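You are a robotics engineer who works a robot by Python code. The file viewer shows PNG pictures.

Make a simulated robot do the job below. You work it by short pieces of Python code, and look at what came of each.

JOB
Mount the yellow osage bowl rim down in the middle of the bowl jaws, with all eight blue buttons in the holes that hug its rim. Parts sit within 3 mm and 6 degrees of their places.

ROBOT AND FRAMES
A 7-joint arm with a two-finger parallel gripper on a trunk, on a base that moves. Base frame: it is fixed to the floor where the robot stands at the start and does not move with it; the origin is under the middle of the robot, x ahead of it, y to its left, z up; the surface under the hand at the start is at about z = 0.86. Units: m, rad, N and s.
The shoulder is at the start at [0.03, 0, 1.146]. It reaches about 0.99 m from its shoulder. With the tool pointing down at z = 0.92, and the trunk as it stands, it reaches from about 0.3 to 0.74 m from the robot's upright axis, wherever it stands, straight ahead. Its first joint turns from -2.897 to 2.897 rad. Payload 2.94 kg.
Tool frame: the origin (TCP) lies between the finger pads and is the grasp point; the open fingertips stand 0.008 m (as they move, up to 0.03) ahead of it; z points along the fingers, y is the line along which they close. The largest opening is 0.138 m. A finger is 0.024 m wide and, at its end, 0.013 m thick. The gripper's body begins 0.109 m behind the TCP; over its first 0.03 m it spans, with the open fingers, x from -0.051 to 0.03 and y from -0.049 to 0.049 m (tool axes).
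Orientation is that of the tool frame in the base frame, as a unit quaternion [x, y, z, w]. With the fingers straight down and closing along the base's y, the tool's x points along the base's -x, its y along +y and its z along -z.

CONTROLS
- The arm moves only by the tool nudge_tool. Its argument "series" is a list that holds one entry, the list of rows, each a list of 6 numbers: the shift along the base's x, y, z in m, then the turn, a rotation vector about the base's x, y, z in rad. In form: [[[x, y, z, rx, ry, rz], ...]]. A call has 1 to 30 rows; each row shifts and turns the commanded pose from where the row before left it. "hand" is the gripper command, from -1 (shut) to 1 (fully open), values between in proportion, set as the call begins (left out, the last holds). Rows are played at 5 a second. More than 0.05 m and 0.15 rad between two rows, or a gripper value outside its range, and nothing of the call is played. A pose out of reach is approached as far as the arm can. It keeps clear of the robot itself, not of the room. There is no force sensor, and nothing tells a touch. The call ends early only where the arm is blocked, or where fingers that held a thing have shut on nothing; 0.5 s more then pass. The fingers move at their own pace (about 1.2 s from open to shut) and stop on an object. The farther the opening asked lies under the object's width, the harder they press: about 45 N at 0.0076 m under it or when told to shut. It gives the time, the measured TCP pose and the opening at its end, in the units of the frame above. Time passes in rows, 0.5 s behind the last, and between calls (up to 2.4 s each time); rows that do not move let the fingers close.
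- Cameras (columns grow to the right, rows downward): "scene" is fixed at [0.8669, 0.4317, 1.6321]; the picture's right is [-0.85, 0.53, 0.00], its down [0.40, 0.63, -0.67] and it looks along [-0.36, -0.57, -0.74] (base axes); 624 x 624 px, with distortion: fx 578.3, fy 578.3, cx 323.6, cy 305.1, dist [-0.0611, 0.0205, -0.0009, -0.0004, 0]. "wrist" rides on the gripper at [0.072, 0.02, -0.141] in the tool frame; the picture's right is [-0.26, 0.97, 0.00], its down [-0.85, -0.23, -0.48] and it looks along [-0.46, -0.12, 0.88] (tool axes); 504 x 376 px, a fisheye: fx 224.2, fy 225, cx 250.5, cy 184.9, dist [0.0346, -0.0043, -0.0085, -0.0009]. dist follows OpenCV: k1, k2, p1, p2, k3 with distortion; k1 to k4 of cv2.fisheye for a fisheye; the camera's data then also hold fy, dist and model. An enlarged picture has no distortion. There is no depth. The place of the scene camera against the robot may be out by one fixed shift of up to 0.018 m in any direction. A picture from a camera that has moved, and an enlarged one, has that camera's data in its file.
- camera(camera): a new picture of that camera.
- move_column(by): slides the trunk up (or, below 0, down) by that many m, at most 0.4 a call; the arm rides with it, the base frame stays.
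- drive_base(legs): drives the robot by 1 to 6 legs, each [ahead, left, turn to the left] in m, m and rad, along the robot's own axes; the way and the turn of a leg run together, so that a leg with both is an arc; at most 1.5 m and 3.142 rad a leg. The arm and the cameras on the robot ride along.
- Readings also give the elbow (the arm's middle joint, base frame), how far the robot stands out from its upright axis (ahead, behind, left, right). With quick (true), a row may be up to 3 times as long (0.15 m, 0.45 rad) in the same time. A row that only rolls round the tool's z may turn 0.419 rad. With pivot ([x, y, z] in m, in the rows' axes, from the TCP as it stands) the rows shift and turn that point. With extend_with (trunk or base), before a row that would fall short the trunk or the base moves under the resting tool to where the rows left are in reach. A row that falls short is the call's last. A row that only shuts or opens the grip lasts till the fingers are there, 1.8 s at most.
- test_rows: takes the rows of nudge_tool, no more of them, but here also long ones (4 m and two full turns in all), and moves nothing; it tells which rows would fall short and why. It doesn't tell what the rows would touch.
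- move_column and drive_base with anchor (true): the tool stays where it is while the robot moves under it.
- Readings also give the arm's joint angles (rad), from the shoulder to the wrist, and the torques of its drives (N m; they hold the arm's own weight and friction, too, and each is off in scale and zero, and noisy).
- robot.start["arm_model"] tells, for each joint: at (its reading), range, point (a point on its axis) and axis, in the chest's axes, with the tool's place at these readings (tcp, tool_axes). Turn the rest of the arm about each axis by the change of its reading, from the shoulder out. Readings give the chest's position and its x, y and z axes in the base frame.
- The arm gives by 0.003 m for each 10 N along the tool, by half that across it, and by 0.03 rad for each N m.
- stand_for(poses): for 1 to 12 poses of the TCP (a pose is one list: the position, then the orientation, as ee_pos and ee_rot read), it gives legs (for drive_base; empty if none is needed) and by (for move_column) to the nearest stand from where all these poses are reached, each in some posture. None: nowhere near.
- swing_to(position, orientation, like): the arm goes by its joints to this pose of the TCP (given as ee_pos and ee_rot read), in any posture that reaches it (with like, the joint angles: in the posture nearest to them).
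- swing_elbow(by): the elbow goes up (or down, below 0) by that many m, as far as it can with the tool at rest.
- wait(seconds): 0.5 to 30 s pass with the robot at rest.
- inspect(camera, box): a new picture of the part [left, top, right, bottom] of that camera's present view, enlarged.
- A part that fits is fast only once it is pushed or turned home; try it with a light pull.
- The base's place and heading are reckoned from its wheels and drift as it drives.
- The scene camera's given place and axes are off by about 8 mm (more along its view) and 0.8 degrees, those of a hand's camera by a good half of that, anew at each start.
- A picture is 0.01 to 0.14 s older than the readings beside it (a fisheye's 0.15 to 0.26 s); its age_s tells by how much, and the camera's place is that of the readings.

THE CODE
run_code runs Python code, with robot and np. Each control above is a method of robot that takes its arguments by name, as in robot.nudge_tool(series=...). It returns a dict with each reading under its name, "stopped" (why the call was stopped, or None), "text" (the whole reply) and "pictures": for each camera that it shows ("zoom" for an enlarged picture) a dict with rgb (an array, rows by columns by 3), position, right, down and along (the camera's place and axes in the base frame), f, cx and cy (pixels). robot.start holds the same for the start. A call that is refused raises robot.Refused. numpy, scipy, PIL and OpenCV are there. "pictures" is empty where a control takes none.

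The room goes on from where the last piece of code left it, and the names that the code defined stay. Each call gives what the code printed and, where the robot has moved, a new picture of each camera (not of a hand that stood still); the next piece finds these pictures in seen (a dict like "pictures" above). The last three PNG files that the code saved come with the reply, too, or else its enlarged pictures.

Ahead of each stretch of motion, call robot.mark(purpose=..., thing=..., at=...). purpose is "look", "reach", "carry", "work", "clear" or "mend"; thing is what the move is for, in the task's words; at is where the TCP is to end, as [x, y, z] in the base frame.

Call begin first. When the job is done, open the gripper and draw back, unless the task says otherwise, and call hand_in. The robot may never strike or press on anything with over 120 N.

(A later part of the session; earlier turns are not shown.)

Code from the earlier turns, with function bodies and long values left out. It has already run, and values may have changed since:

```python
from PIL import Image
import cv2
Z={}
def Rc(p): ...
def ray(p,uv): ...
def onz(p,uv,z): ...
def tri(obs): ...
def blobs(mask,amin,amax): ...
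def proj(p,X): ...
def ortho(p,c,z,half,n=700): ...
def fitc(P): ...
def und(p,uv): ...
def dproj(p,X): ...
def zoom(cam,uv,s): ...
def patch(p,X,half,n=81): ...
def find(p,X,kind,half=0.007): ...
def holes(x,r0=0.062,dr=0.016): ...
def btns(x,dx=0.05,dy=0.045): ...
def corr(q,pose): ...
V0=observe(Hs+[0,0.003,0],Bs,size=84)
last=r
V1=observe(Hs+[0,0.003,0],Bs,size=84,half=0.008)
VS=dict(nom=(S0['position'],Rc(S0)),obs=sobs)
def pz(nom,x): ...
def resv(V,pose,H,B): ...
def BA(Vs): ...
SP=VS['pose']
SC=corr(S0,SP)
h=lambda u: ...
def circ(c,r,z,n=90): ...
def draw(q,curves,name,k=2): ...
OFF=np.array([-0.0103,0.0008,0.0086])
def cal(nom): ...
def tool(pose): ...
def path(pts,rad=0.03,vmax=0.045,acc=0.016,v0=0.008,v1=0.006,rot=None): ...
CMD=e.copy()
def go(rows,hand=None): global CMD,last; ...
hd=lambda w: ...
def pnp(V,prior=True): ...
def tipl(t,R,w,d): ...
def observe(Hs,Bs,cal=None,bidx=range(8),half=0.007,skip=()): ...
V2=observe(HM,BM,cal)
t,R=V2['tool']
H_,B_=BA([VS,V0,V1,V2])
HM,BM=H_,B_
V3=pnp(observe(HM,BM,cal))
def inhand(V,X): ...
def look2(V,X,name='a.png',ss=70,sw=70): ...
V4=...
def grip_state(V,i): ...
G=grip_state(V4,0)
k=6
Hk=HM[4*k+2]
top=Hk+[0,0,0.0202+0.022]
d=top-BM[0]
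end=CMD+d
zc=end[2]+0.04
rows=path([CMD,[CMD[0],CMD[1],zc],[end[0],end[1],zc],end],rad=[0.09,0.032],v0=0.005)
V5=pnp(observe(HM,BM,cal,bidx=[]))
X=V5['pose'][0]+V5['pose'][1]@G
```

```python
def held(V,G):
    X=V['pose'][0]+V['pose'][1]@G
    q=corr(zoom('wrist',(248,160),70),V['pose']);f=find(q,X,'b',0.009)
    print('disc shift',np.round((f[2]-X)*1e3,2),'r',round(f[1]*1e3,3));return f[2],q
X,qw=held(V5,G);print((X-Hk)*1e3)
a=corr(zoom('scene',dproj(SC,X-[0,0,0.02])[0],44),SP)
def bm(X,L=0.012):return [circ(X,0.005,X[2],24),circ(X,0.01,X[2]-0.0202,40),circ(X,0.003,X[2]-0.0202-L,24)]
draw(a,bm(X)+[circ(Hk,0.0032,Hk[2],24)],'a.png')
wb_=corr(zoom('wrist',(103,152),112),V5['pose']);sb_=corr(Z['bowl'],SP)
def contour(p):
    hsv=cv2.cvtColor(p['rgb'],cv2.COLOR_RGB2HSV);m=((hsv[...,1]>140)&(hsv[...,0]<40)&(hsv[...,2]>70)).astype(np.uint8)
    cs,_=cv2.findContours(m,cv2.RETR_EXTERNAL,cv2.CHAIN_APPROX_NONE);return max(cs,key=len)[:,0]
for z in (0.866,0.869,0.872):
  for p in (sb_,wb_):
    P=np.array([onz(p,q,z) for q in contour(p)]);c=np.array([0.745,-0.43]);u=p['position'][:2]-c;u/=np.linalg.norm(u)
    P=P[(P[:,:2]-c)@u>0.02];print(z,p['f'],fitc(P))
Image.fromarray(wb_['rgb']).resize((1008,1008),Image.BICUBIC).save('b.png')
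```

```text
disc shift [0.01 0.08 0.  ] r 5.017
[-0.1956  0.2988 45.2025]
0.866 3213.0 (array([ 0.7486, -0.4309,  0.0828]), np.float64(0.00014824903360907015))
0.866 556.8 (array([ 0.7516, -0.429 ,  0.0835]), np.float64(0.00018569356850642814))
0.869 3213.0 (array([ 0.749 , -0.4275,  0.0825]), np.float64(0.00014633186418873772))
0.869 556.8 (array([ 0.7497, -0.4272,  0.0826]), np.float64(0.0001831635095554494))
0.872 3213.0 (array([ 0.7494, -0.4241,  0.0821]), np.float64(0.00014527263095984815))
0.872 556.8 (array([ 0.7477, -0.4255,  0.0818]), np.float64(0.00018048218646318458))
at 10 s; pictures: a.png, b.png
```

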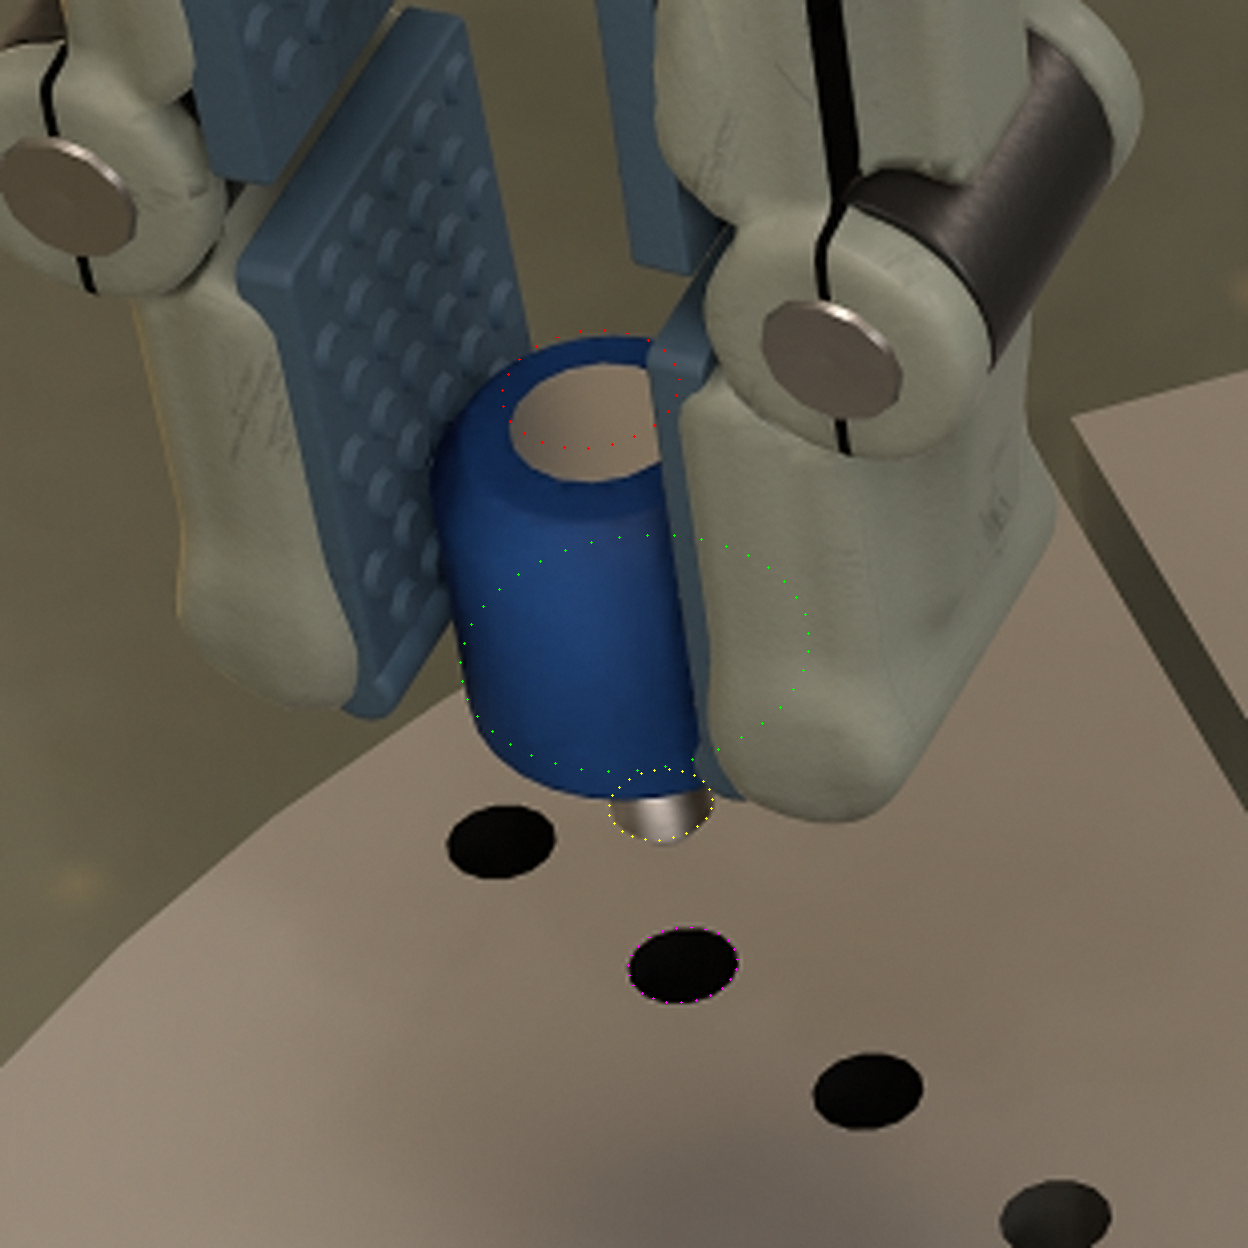

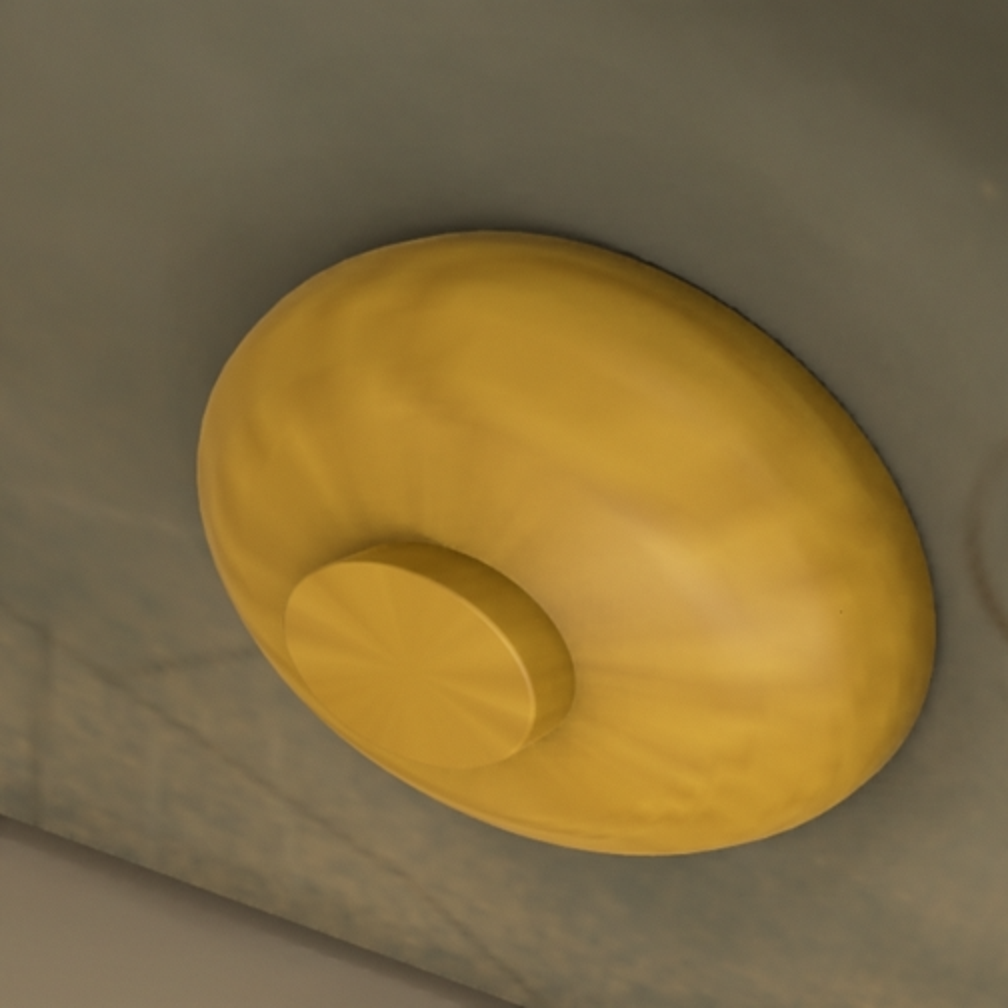

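```python
r=robot.camera(camera='wrist');print(r['text'],r['taken'],r['pictures']['wrist']['age_s'],r['pictures']['wrist']['position'],V5['nom'][0])
V6=pnp(observe(HM,BM,cal,bidx=[]));X,qw=held(V6,G);print((X-Hk)*1e3)
a=corr(zoom('scene',dproj(SC,X-[0,0,0.02])[0],44),SP)
draw(a,bm(X)+[circ(Hk,0.0032,Hk[2],24)],'a.png')
```

```text
taken  0.229 [ 0.5634 -0.26    1.1556] [ 0.5634 -0.26    1.1556]
pnp n 23 max 0.26 d [ 0.8 -0.6  3.   0.6  2.2  1.2] tcp-ee [1.3 0.7 2.9] tilt [1.7 4.5 1.4]
disc shift [0.01 0.09 0.  ] r 5.016
[-0.1949  0.3063 45.2027]
at 10 s; pictures: a.png
```

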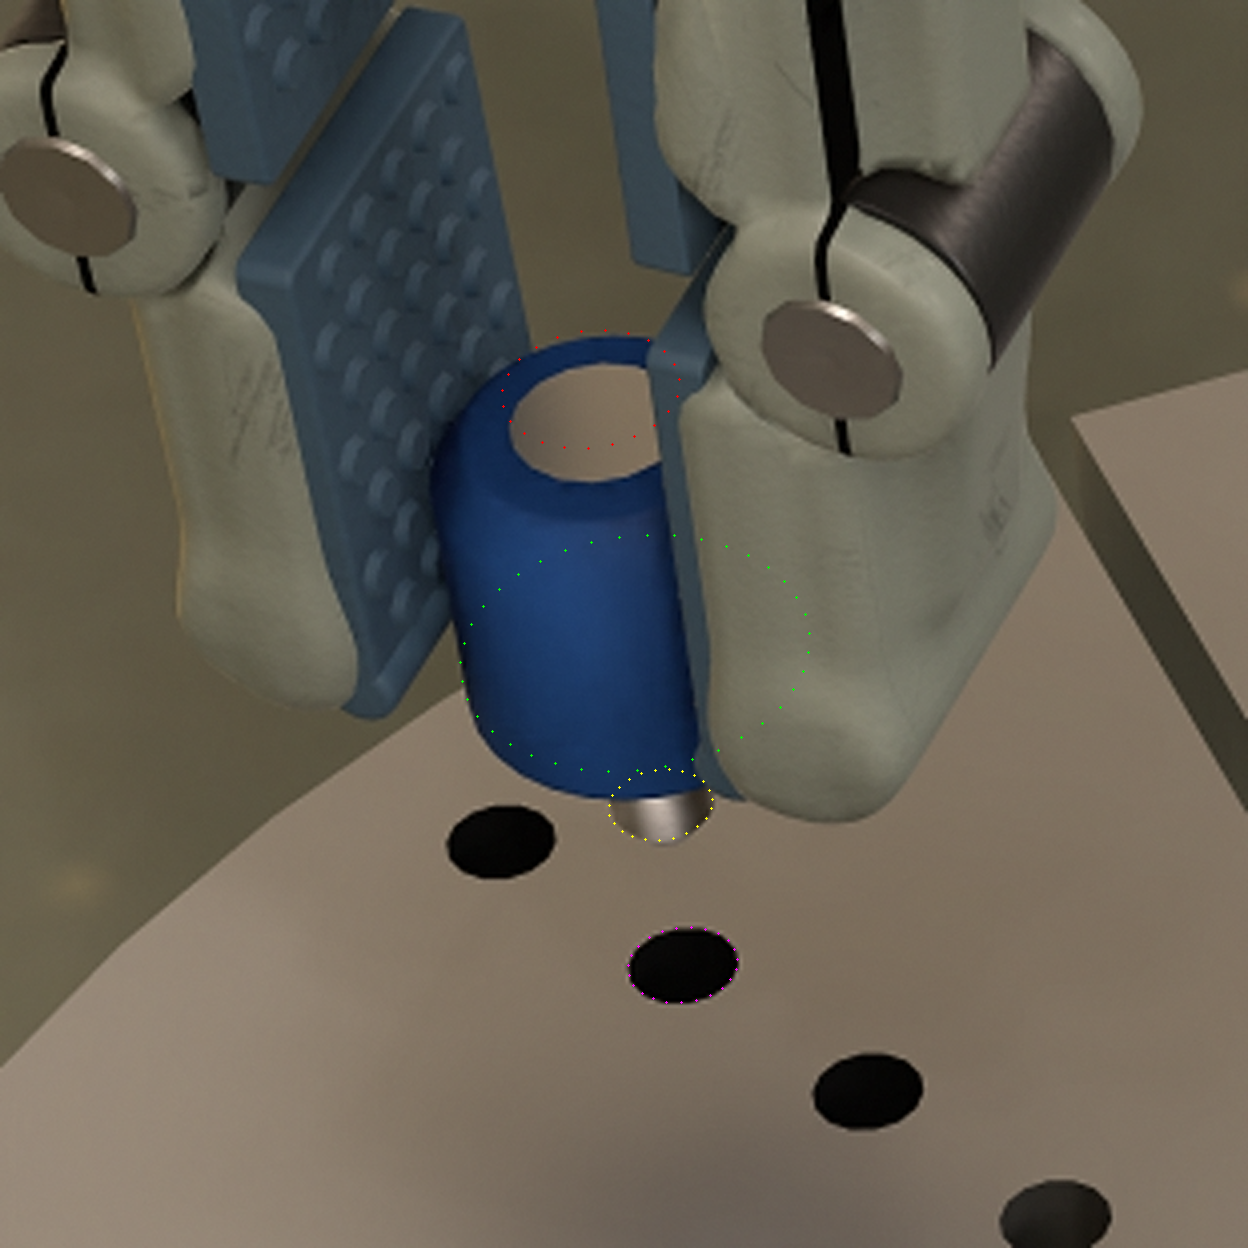

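```python
go([[0,0,-0.006],[0,0,-0.003],[0,0,0],[0,0,0]])
V6=pnp(observe(HM,BM,cal,bidx=[]));X,qw=held(V6,G);print((X-Hk)*1e3)
a=corr(zoom('scene',dproj(SC,X-[0,0,0.02])[0],44),SP)
draw(a,bm(X,0.010)+[circ(Hk,0.0032,Hk[2],24)],'a.png');draw(qw,bm(X,0.010),'b.png')
```

```text
t 10.6 rows 4 stop None ee [0.6319, -0.2306, 1.0061] ee-cmd [ 1.5 -2.1  0.3] open 0.0199 tq [-0.72, -15.27, -1.46, -8.61, -0.1, 0.14, -0.12]
pnp n 23 max 0.26 d [ 0.1  0.6  0.3  1.5 -1.2  1.5] tcp-ee [-0.1  0.7  0.3] tilt [2.1 3.2 0.7]
disc shift [0.01 0.08 0.  ] r 5.018
[ 0.5749  0.0577 34.4737]
at 11 s; pictures: scene, wrist, a.png, b.png
```

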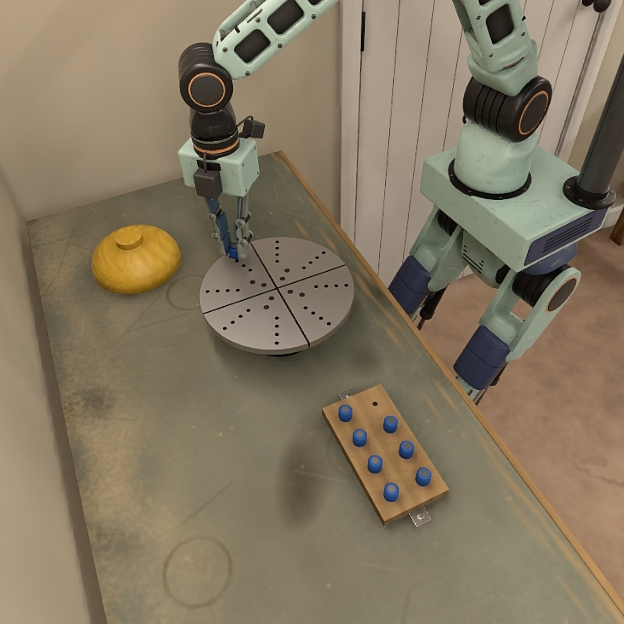

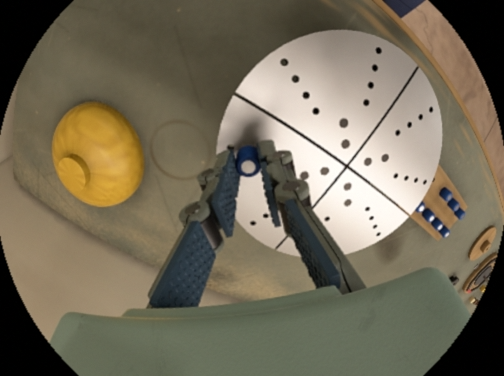

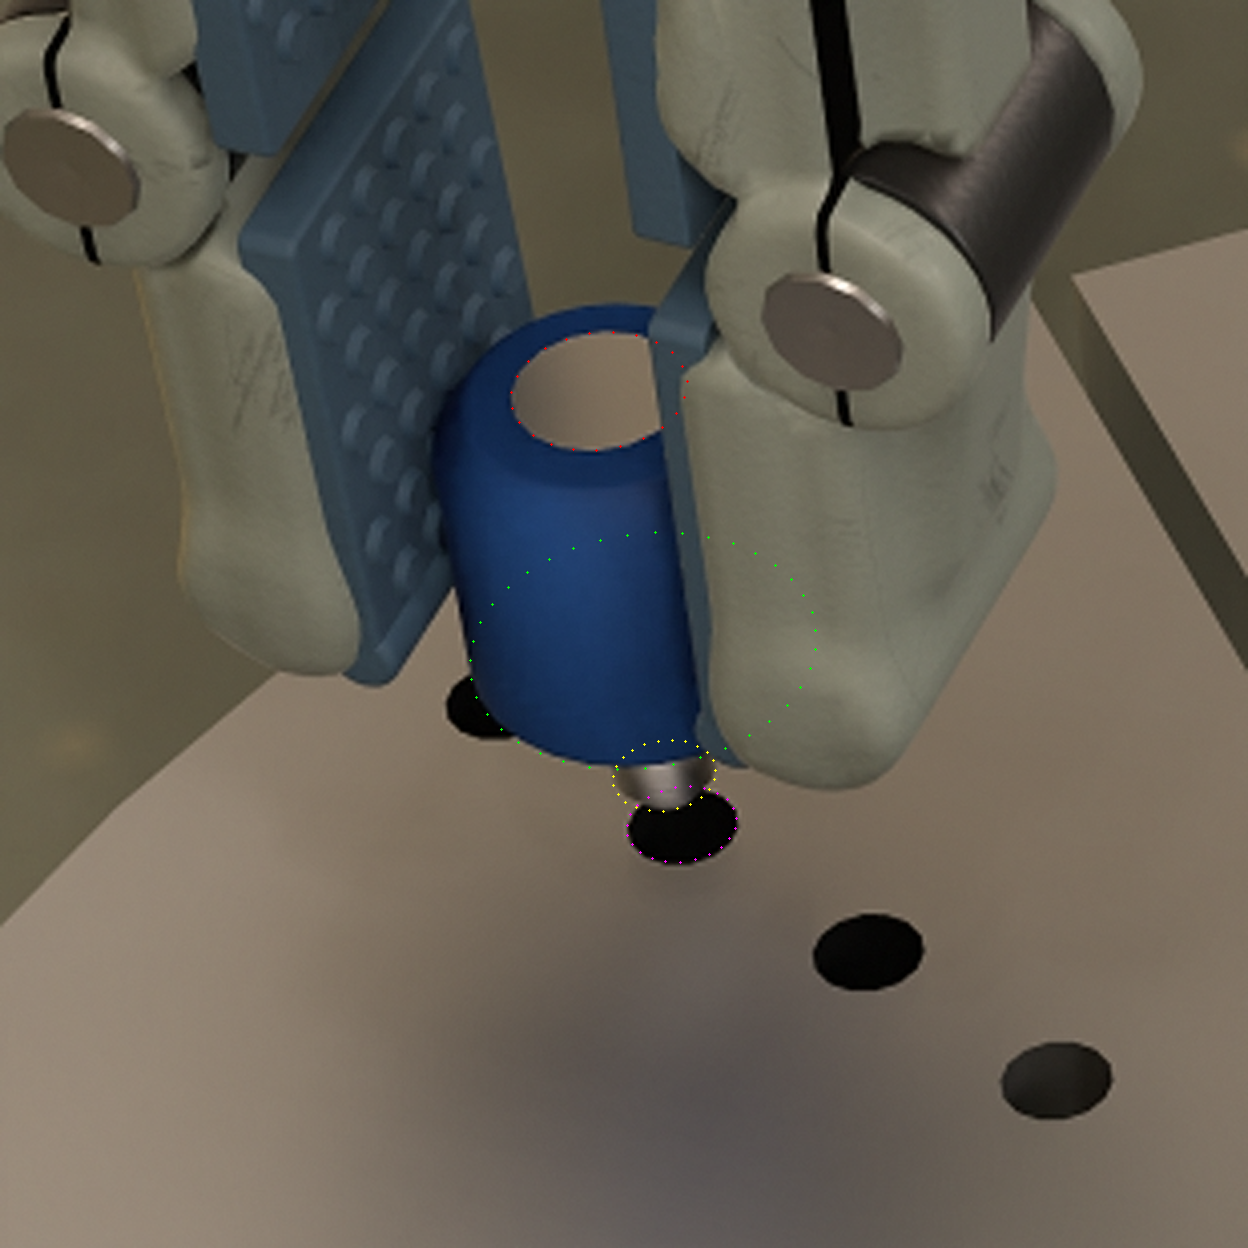

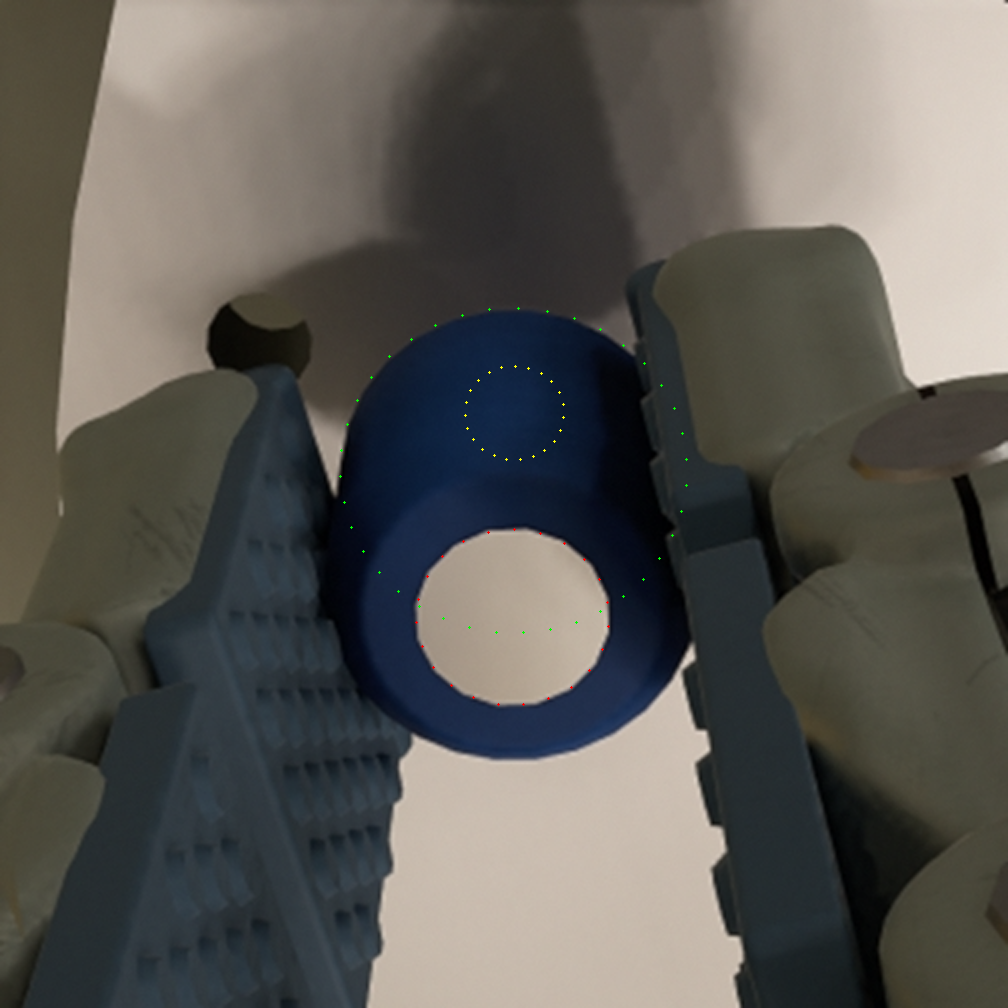

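```python
d=Hk+[0,0,0.0202]-X
robot.mark(purpose='work',thing='blue button',at=(np.array(last['ee_pos'])+d).tolist())
rest=d[2]-0.003+0.0045
go([[d[0],d[1],-0.0015],[0,0,-0.003],[0,0,rest*.35],[0,0,rest*.4],[0,0,rest*.25],[0,0,0]])
V7=pnp(observe(HM,BM,cal,bidx=[]));X,qw=held(V7,G);print((X-Hk)*1e3)
a=corr(zoom('scene',dproj(SC,X-[0,0,0.01])[0],44),SP)
draw(a,bm(Hk+[0,0,0.0202],0.010)[:2],'a.png')
```

```text
t 11.9 rows 6 stop None ee [0.6296, -0.2301, 0.9921] ee-cmd [-0.2 -1.5  3.6] open 0.0199 tq [-2.39, -11.71, 0.11, -6.23, 0.31, 0.71, -0.07]
pnp n 23 max 0.32 d [ 2.  -0.7  0.8  3.7  5.4  1.1] tcp-ee [1.7 0.6 0.1] tilt [-1.7  2.7  0. ]
disc shift [0.01 0.08 0.  ] r 5.015
[ 0.0984  0.412  20.3262]
at 12 s; pictures: scene, wrist, a.png
```

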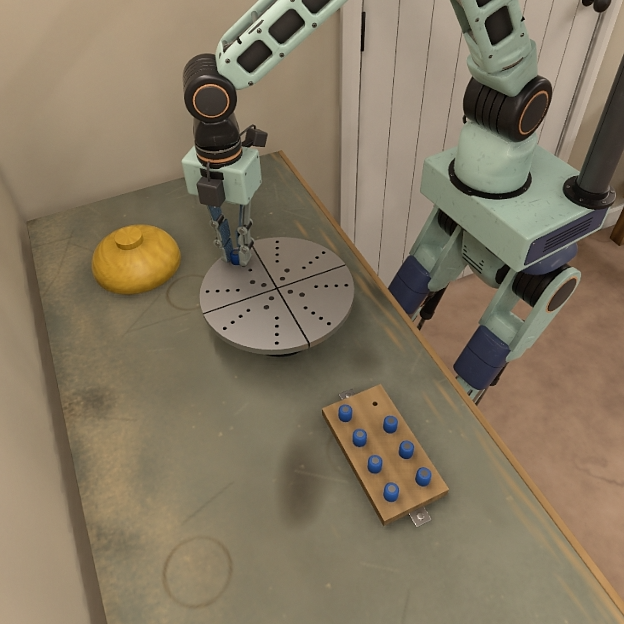

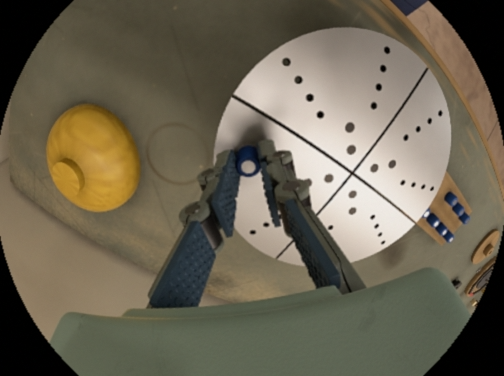

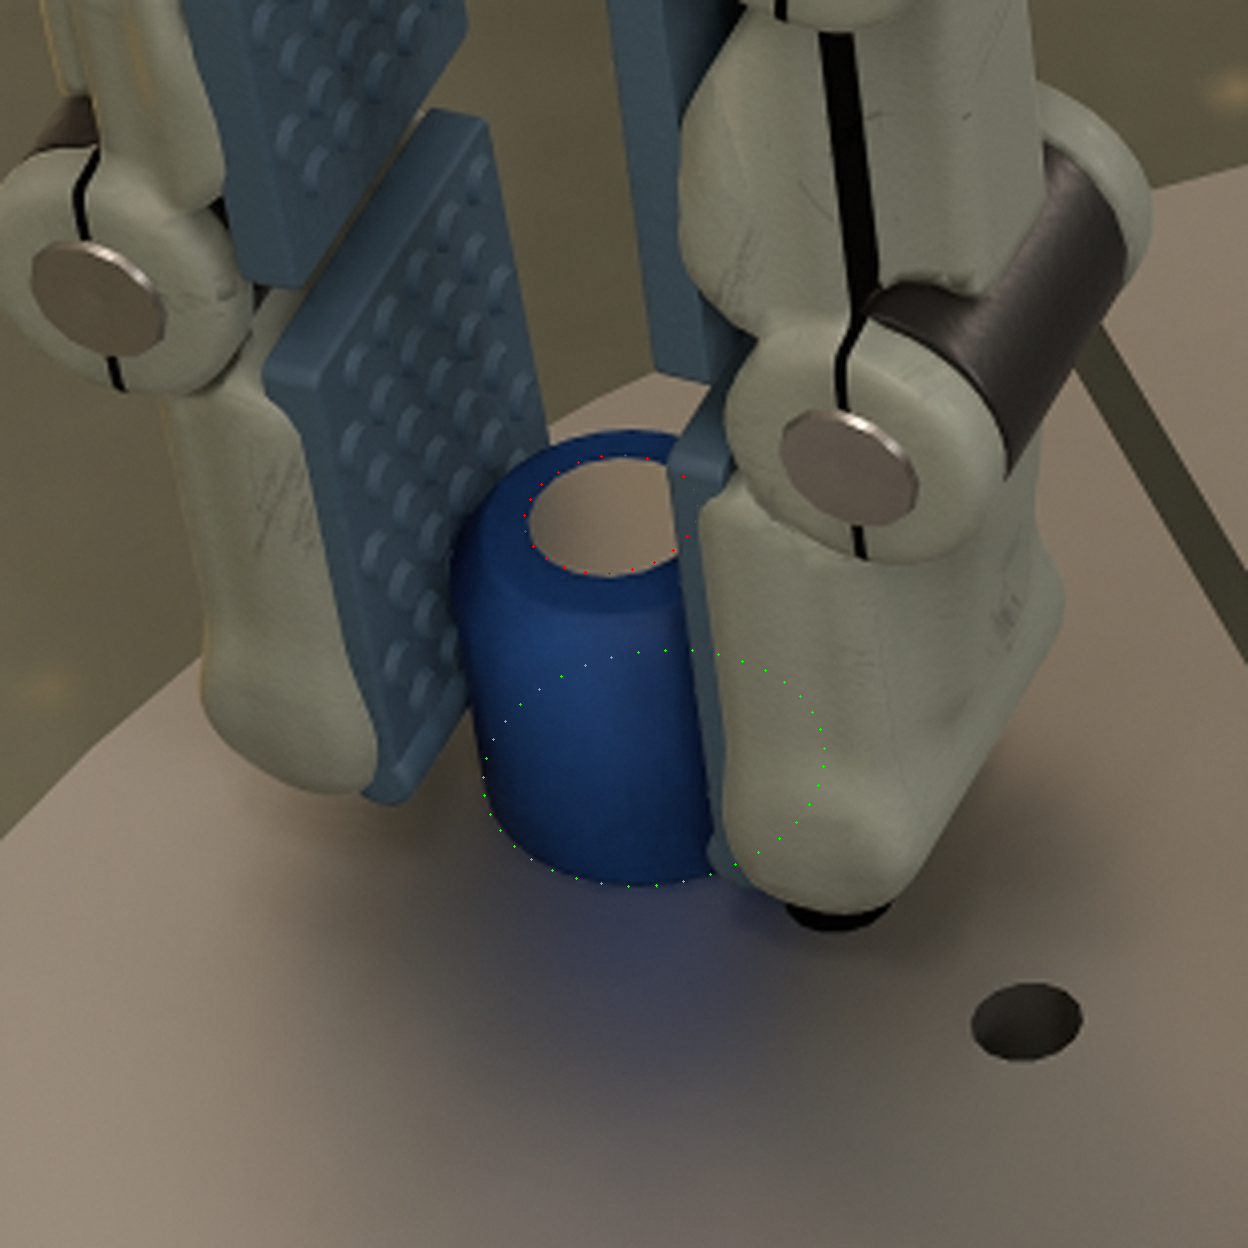

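```python
go([[0,0,0.003],[0,0,0.0018],[0,0,0]])
V8=pnp(observe(HM,BM,cal,bidx=[]));X,qw=held(V8,G);print((X-Hk)*1e3)
a=corr(zoom('scene',dproj(SC,Hk+[0,0,0.01])[0],44),SP)
draw(a,bm(Hk+[0,0,0.0202],0.010)[:2],'a.png',1)
```

```text
t 12.6 rows 3 stop None ee [0.6297, -0.2301, 0.9924] ee-cmd [-0.1 -1.5 -0.9] open 0.0199 tq [-0.92, -15.5, -0.99, -9.01, 0.0, 0.52, -0.1]
pnp n 23 max 0.31 d [1.1 0.9 0.3 0.1 0.5 1.3] tcp-ee [ 1.6  0.7 -0.2] tilt [-3.1  1.9 -0.4]
disc shift [0.02 0.08 0.  ] r 5.015
[ 0.1084  0.501  20.3228]
at 13 s; pictures: scene, wrist, a.png
```

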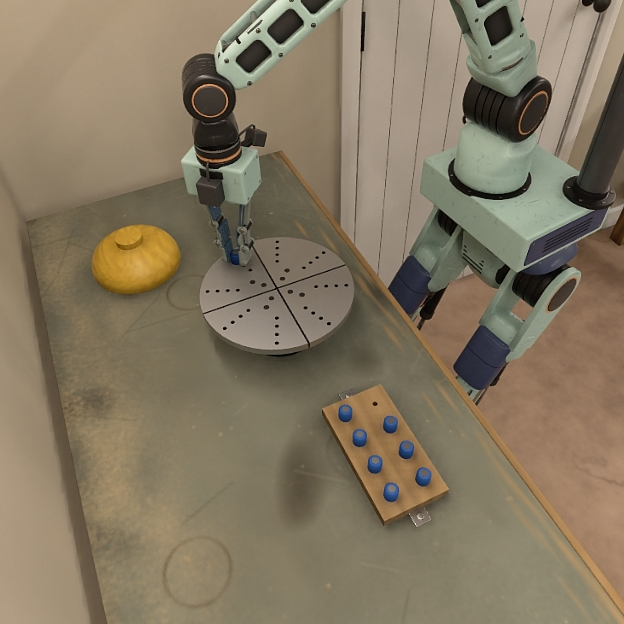

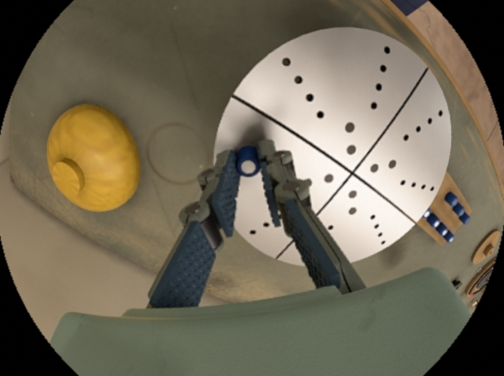

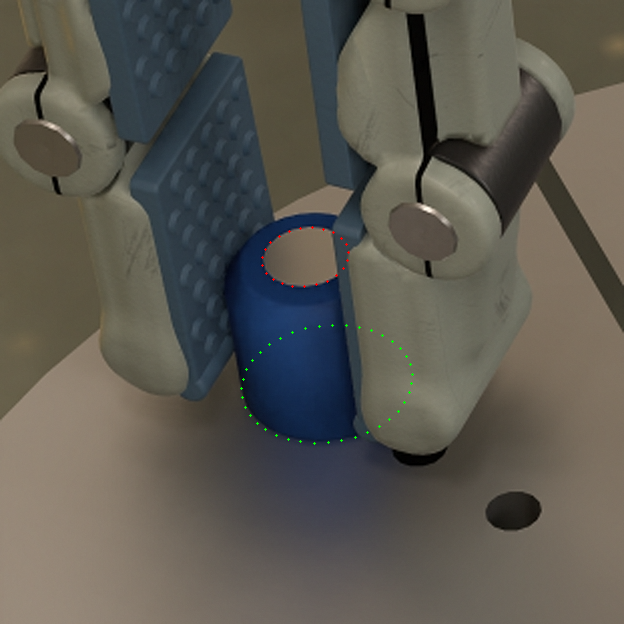

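```python
go([[0,0,0.0012],[0,0,0]])
V8=pnp(observe(HM,BM,cal,bidx=[]));X,qw=held(V8,G);print((X-Hk)*1e3)
a=corr(zoom('scene',dproj(SC,Hk+[0,0,0.01])[0],44),SP)
draw(a,bm(Hk+[0,0,0.0202],0.010)[:2],'a.png',1)
```

```text
t 13.3 rows 2 stop None ee [0.6289, -0.2299, 0.9935] ee-cmd [-0.9 -1.3 -1. ] open 0.0199 tq [-0.67, -15.66, -0.83, -8.94, 0.19, 0.17, -0.17]
pnp n 23 max 0.26 d [ 0.4  0.5 -0.8 -1.2  0.6 -0.3] tcp-ee [ 2.5  0.6 -0.2] tilt [-3.9  1.9 -0.4]
disc shift [0.01 0.08 0.  ] r 5.013
[ 0.2616  0.5911 21.441 ]
at 13 s; pictures: scene, wrist, a.png
```

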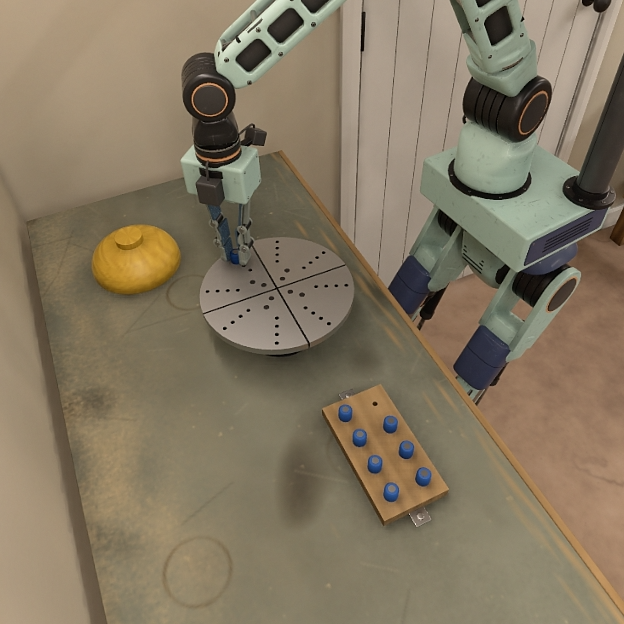

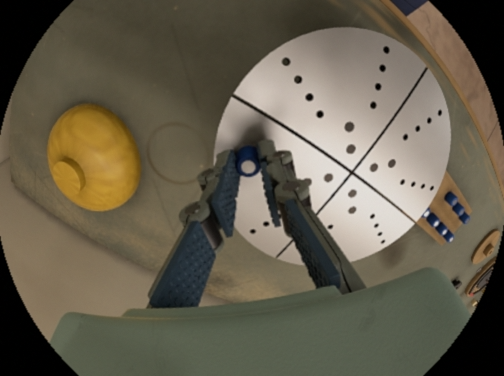

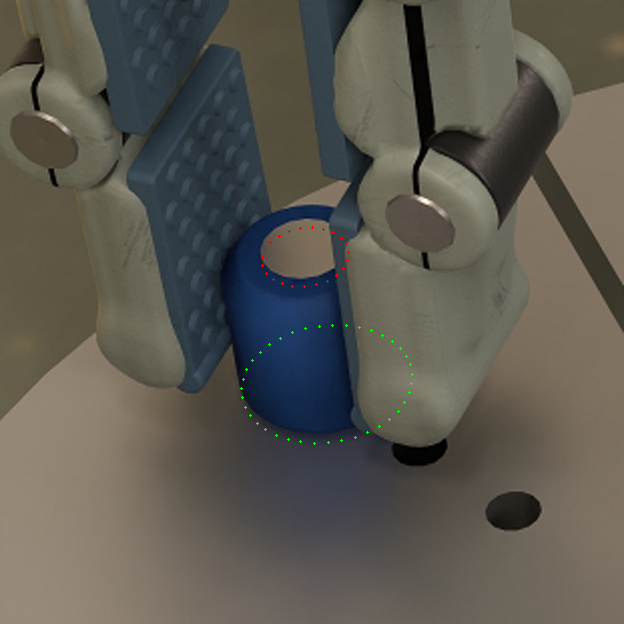

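```python
go([[0,0,0.005],[0,0,0.006],[0,-0.0002,0.001],[0,0,-0.002],[0,0,-0.004],[0,0,-0.005],[0,0,-0.005],[0,0,-0.004],[0,0,-0.003],[0,0,0]])
V8=pnp(observe(HM,BM,cal,bidx=[]));X,qw=held(V8,G);print((X-Hk)*1e3)
def platechk(idx=(3,7,11,15)):
    o=[]
    for i in idx:
        q=corr(zoom('scene',dproj(SC,HM[i])[0],100),SP);f=find(q,HM[i],'h');o.append(None if f is None else np.round((f[2]-HM[i])[:2]*1e3,2))
    print('plate',o)
platechk()
a=corr(zoom('scene',dproj(SC,Hk+[0,0,0.01])[0],44),SP)
draw(a,bm(Hk+[0,0,0.0202],0.010)[:2],'a.png',1)
```

```text
t 15.4 rows 10 stop None ee [0.6288, -0.23, 0.9909] ee-cmd [-1.  -1.2  7.4] open 0.0199 tq [-1.47, -6.89, 0.5, -4.32, 0.19, -0.26, -0.11]
pnp n 23 max 0.3 d [ 0.6  0.6 -0.4  2.   0.7 -1.2] tcp-ee [2.  0.4 1.2] tilt [-1.  -2.  -1.1]
disc shift [0.02 0.08 0.  ] r 5.025
[-0.2819  0.3304 20.2367]
plate [array([0.03, 0.  ]), array([ 0.02, -0.02]), array([0.02, 0.02]), array([ 0.01, -0.01])]
at 15 s; pictures: scene, wrist, a.png
```

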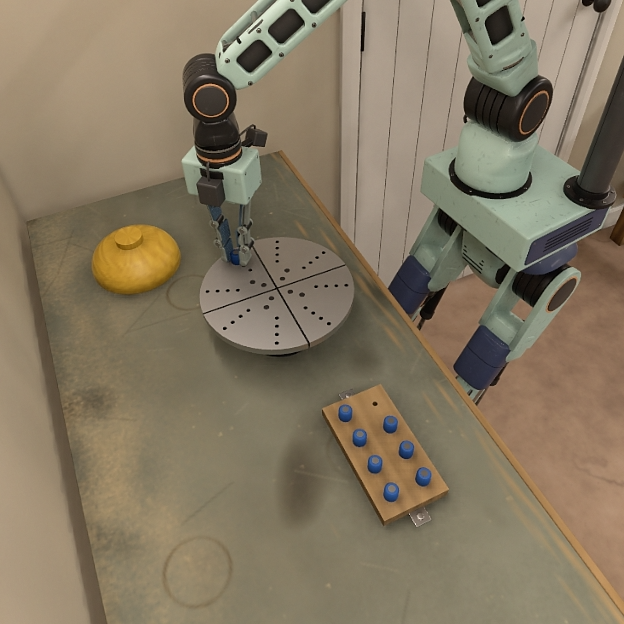

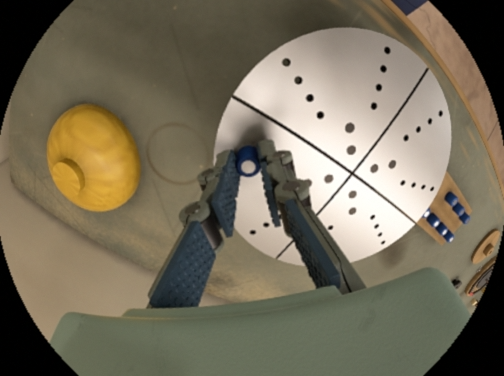

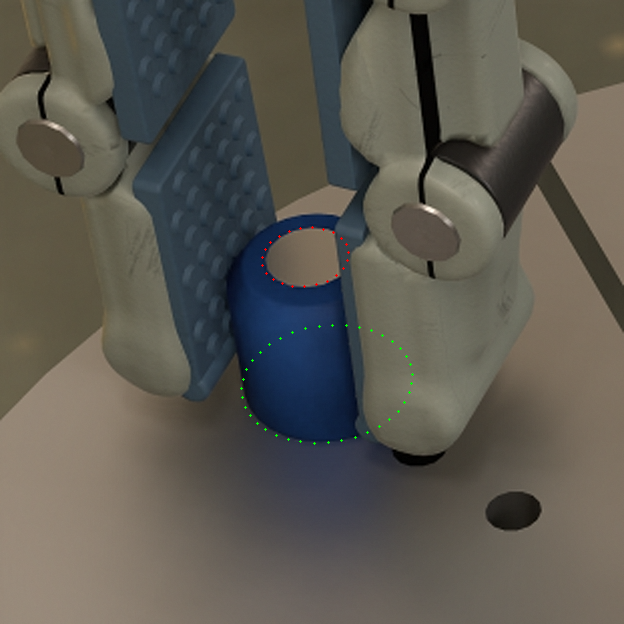

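```python
go([[0,0,0.005],[0,0,0.004],[0,0,0.0013],[0,0,0.0005],[0,0,0]])
V8=pnp(observe(HM,BM,cal,bidx=[]));X,qw=held(V8,G);print((X-Hk)*1e3)
a=corr(zoom('scene',dproj(SC,Hk+[0,0,0.01])[0],44),SP)
draw(a,bm(Hk+[0,0,0.0202],0.010)[:2],'a.png',1)
```

```text
t 16.5 rows 5 stop None ee [0.6297, -0.2303, 0.9935] ee-cmd [-0.1 -1.5 -0.8] open 0.0199 tq [-1.23, -15.43, -0.97, -9.07, 0.03, 0.46, -0.09]
pnp n 23 max 0.3 d [ 0.3  0.9 -1.7 -1.5 -1.2  1.4] tcp-ee [1.7 1.  0.1] tilt [-4.5  0.5 -0.2]
disc shift [0.03 0.07 0.  ] r 5.018
[ 0.2298  0.5468 21.7309]
at 17 s; pictures: scene, wrist, a.png
```

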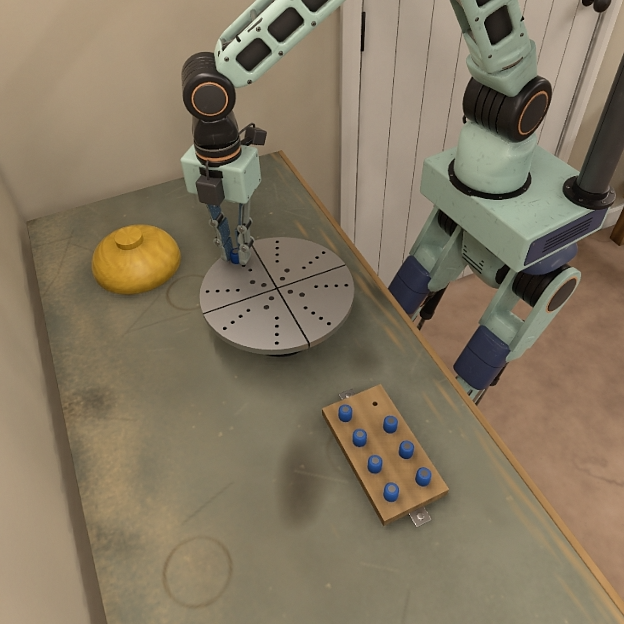

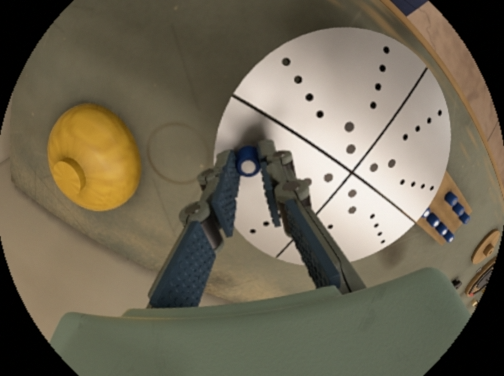

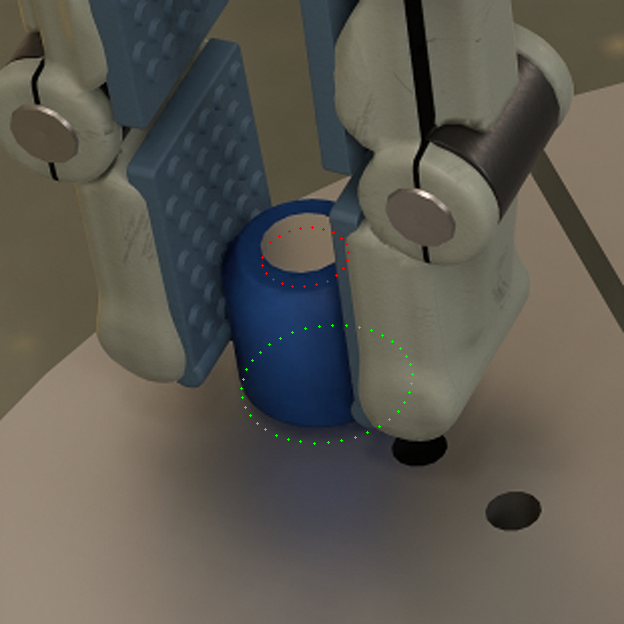

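```python
go([[0,0,-0.002],[0,0,-0.0018]])
BR=np.array([0.00085,-0.0012,-0.0007]);BP=np.array([0.0014,-0.0014,0.0004])
done_b=[0];done_k=[6]
HP=HM[:32].copy();HM=np.vstack([HP,BM-[0,0,0.0202]])
def obs_now(inh=None):
    sk=[4*k+2 for k in done_k]+[32+i for i in range(8) if i not in done_b]
    return pnp(observe(HM,BM,cal,bidx=[i for i in range(8) if i not in done_b],skip=sk))
def release_and_fetch(i):
    global G,Vg
    robot.mark(purpose='clear',thing='blue button',at=(CMD+[0,0,0.04]).tolist())
    go([[0,0,0]],hand=hd(0.036))
    end=BM[i]+[0,0,0.014]-OFF-BR;zc=CMD[2]+0.055
    rows=path([CMD,[CMD[0],CMD[1],zc],[end[0],end[1],zc],end],rad=[0.033,0.08],v1=0.004)
    robot.mark(purpose='reach',thing='blue button',at=end.tolist())
    go(np.vstack([rows,np.zeros((2,6))]))
    V=obs_now();d=V['tool'][0]-BM[i];print('at grasp',d*1e3,'bias',(V['tool'][0]-OFF-CMD)*1e3)
    Vg=V
    if last['stopped'] or np.linalg.norm(d[:2])>0.0018 or abs(d[2]-0.014)>0.002:print('NOT closing');return False
    go([[0,0,0]],hand=-1)
    Vg=obs_now();G=grip_state(Vg,i);return 0.018<last['opening']<0.021
ok=release_and_fetch(4);print(ok)
look2(Vg,BM[4]-[0,0,0.01])
def seated(ks):
    for k in ks:
        X=HM[4*k+2]+[0,0,0.0202];q=corr(zoom('scene',dproj(SC,X)[0],100),SP);f=find(q,X,'b',0.008)
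        print('hole',k,None if f is None else np.round((f[2]-X)[:2]*1e3,2))
seated(done_k)
```

```text
t 17.2 rows 2 stop None ee [0.6288, -0.2299, 0.9909] ee-cmd [-1.  -1.1  0.4] open 0.0199 tq [-1.72, -14.11, -0.55, -7.42, 0.09, 0.69, -0.13]
t 17.8 rows 1 stop None ee [0.629, -0.2296, 0.9912] ee-cmd [-0.8 -0.8  0.7] open 0.0358 tq [-1.26, -15.13, -1.25, -8.44, -0.12, 0.17, -0.08]
t 21.2 rows 16 stop None ee [0.6119, 0.0725, 0.9136] ee-cmd [-0.6 -1.7  0.4] open 0.0358 tq [-1.32, -16.78, -0.94, -8.46, -0.12, 0.27, -0.09]
pnp n 6 max 0.09 d [ 0.5  1.6  0.3 -0.9  1.6  2.4] tcp-ee [0.8 0.5 0.2] tilt [-3.3 -0.2 -0.2]
at grasp [-0.6407  0.0363 15.3252] bias [ 0.2093 -1.1637  0.6252]
t 22.2 rows 1 stop None ee [0.612, 0.0728, 0.9136] ee-cmd [-0.5 -1.4  0.4] open 0.02 tq [-0.86, -17.22, -1.06, -7.98, -0.12, 0.29, -0.12]
pnp n 6 max 0.12 d [ 0.5  1.3  0.2 -0.4  1.   2.2] tcp-ee [0.7 0.2 0.2] tilt [-2.8 -0.9 -0.4]
in hand [ -1.8472 -12.5293 165.2851] [-0.0112 -0.0758] None
True
hole 6 [-0.12  0.19]
at 22 s; pictures: scene, wrist, a.png
```

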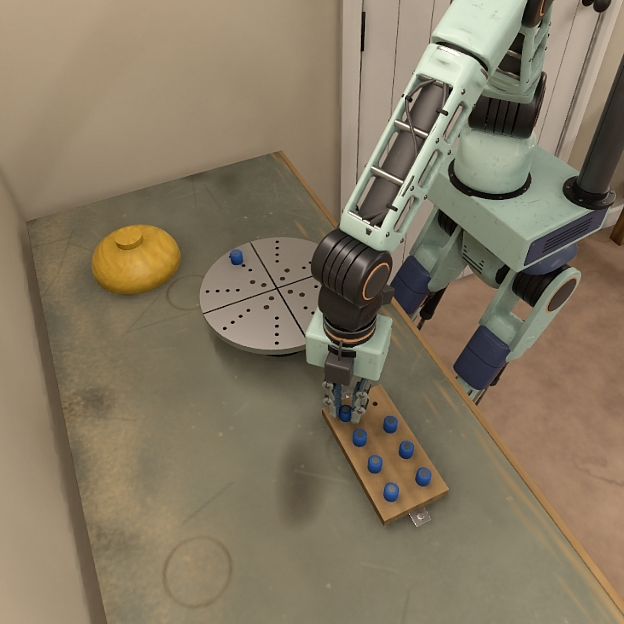

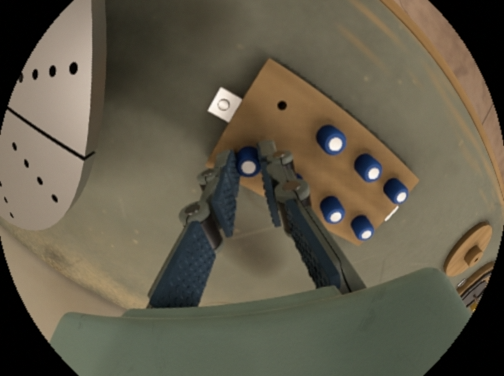

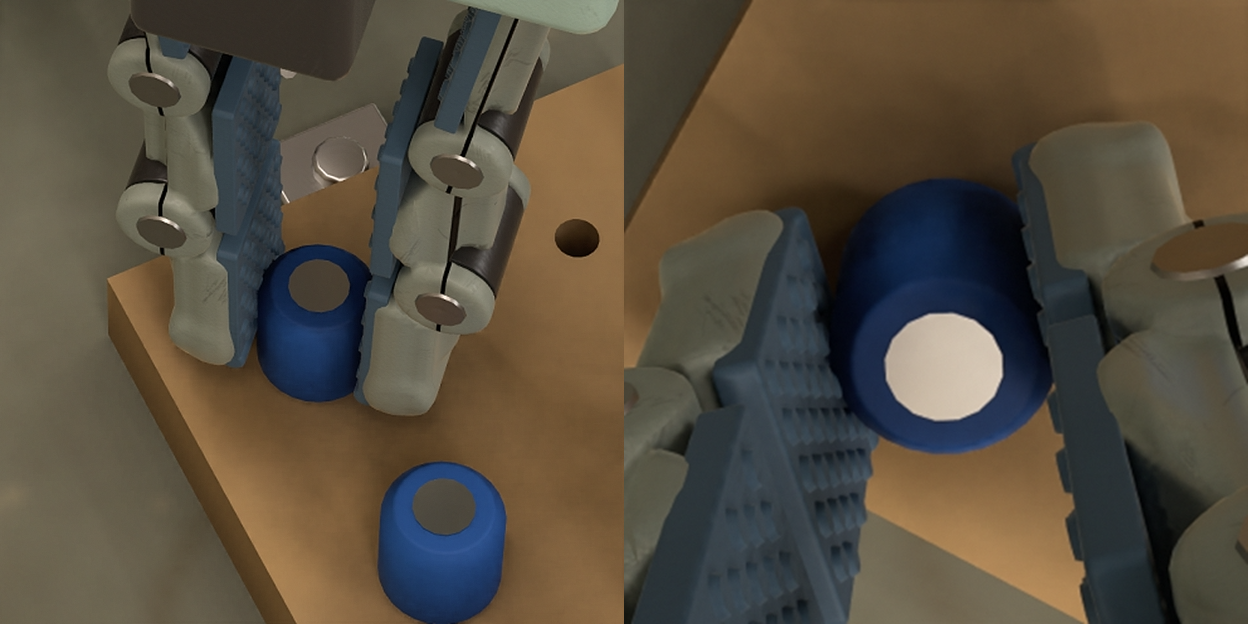

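```python
BR=np.array([0.0005,-0.0012,0.0004]);BP=np.array([0.0010,-0.0013,0.0005])
def carry(i,k):
    global X,Hk,Vh
    Hk=HM[4*k+2];done_b.append(i)
    Xg,_=held(Vg,G)
    end=Hk+[0,0,0.0365]+(Vg['tool'][0]-Xg)-OFF-BP;zc=end[2]+0.035
    rows=path([CMD,[CMD[0],CMD[1],zc],[end[0],end[1],zc],end],rad=[0.075,0.025],v0=0.005,v1=0.004)
    robot.mark(purpose='carry',thing='blue button',at=(end-[0,0,0.016]).tolist())
    go(np.vstack([rows,np.zeros((3,6))]))
    Vh=pnp(observe(HP,BM,cal,bidx=[],skip=[4*j+2 for j in done_k]));X,qw=held(Vh,G)
    print('hover',(X-Hk)*1e3,'bias',(Vh['tool'][0]-OFF-CMD)*1e3)
    a=corr(zoom('scene',dproj(SC,X-[0,0,0.02])[0],50),SP)
    draw(a,bm(X,0.010)+[circ(Hk,0.0032,Hk[2],24)],'a.png',1)
    return not last['stopped'] and np.linalg.norm((X-Hk)[:2])<0.002
def insert(k):
    global X
    d=Hk+[0,0,0.0202]-X
    robot.mark(purpose='work',thing='blue button',at=(np.array(last['ee_pos'])+d).tolist())
    rest=d[2]-0.0025+0.0055
    go([[d[0],d[1],-0.002],[0,0,-0.0035],[0,0,rest*.35],[0,0,rest*.4],[0,0,rest*.25]])
    V=pnp(observe(HP,BM,cal,bidx=[],skip=[4*j+2 for j in done_k]));X,qw=held(V,G);print('seated',(X-Hk)*1e3)
    a=corr(zoom('scene',dproj(SC,Hk+[0,0,0.01])[0],50),SP)
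    draw(a,bm(Hk+[0,0,0.0202],0.010)[:2],'b.png',1)
    good=not last['stopped'] and np.linalg.norm((X-Hk)[:2])<0.001 and (X-Hk)[2]<0.0215
    if good:done_k.append(k)
    return good
print(carry(4,5))
```

```text
disc shift [-0.4   0.44  0.  ] r 5.012
t 25.7 rows 17 stop None ee [0.558, -0.2233, 1.0086] ee-cmd [ 0.2 -2.1 -0.8] open 0.02 tq [-0.77, -11.47, -0.64, -8.54, -0.09, 0.32, -0.12]
pnp n 21 max 0.31 d [ 0.3  1.2 -0.1  1.1 -1.3  0.1] tcp-ee [0.9 1.  0.8] tilt [-3.1 -2.4 -0.9]
disc shift [-0.39  0.45  0.  ] r 5.02
hover [ 0.0984  0.189  35.99  ] bias [ 1.0668 -1.1127 -0.0109]
True
at 26 s; pictures: scene, wrist, a.png
```

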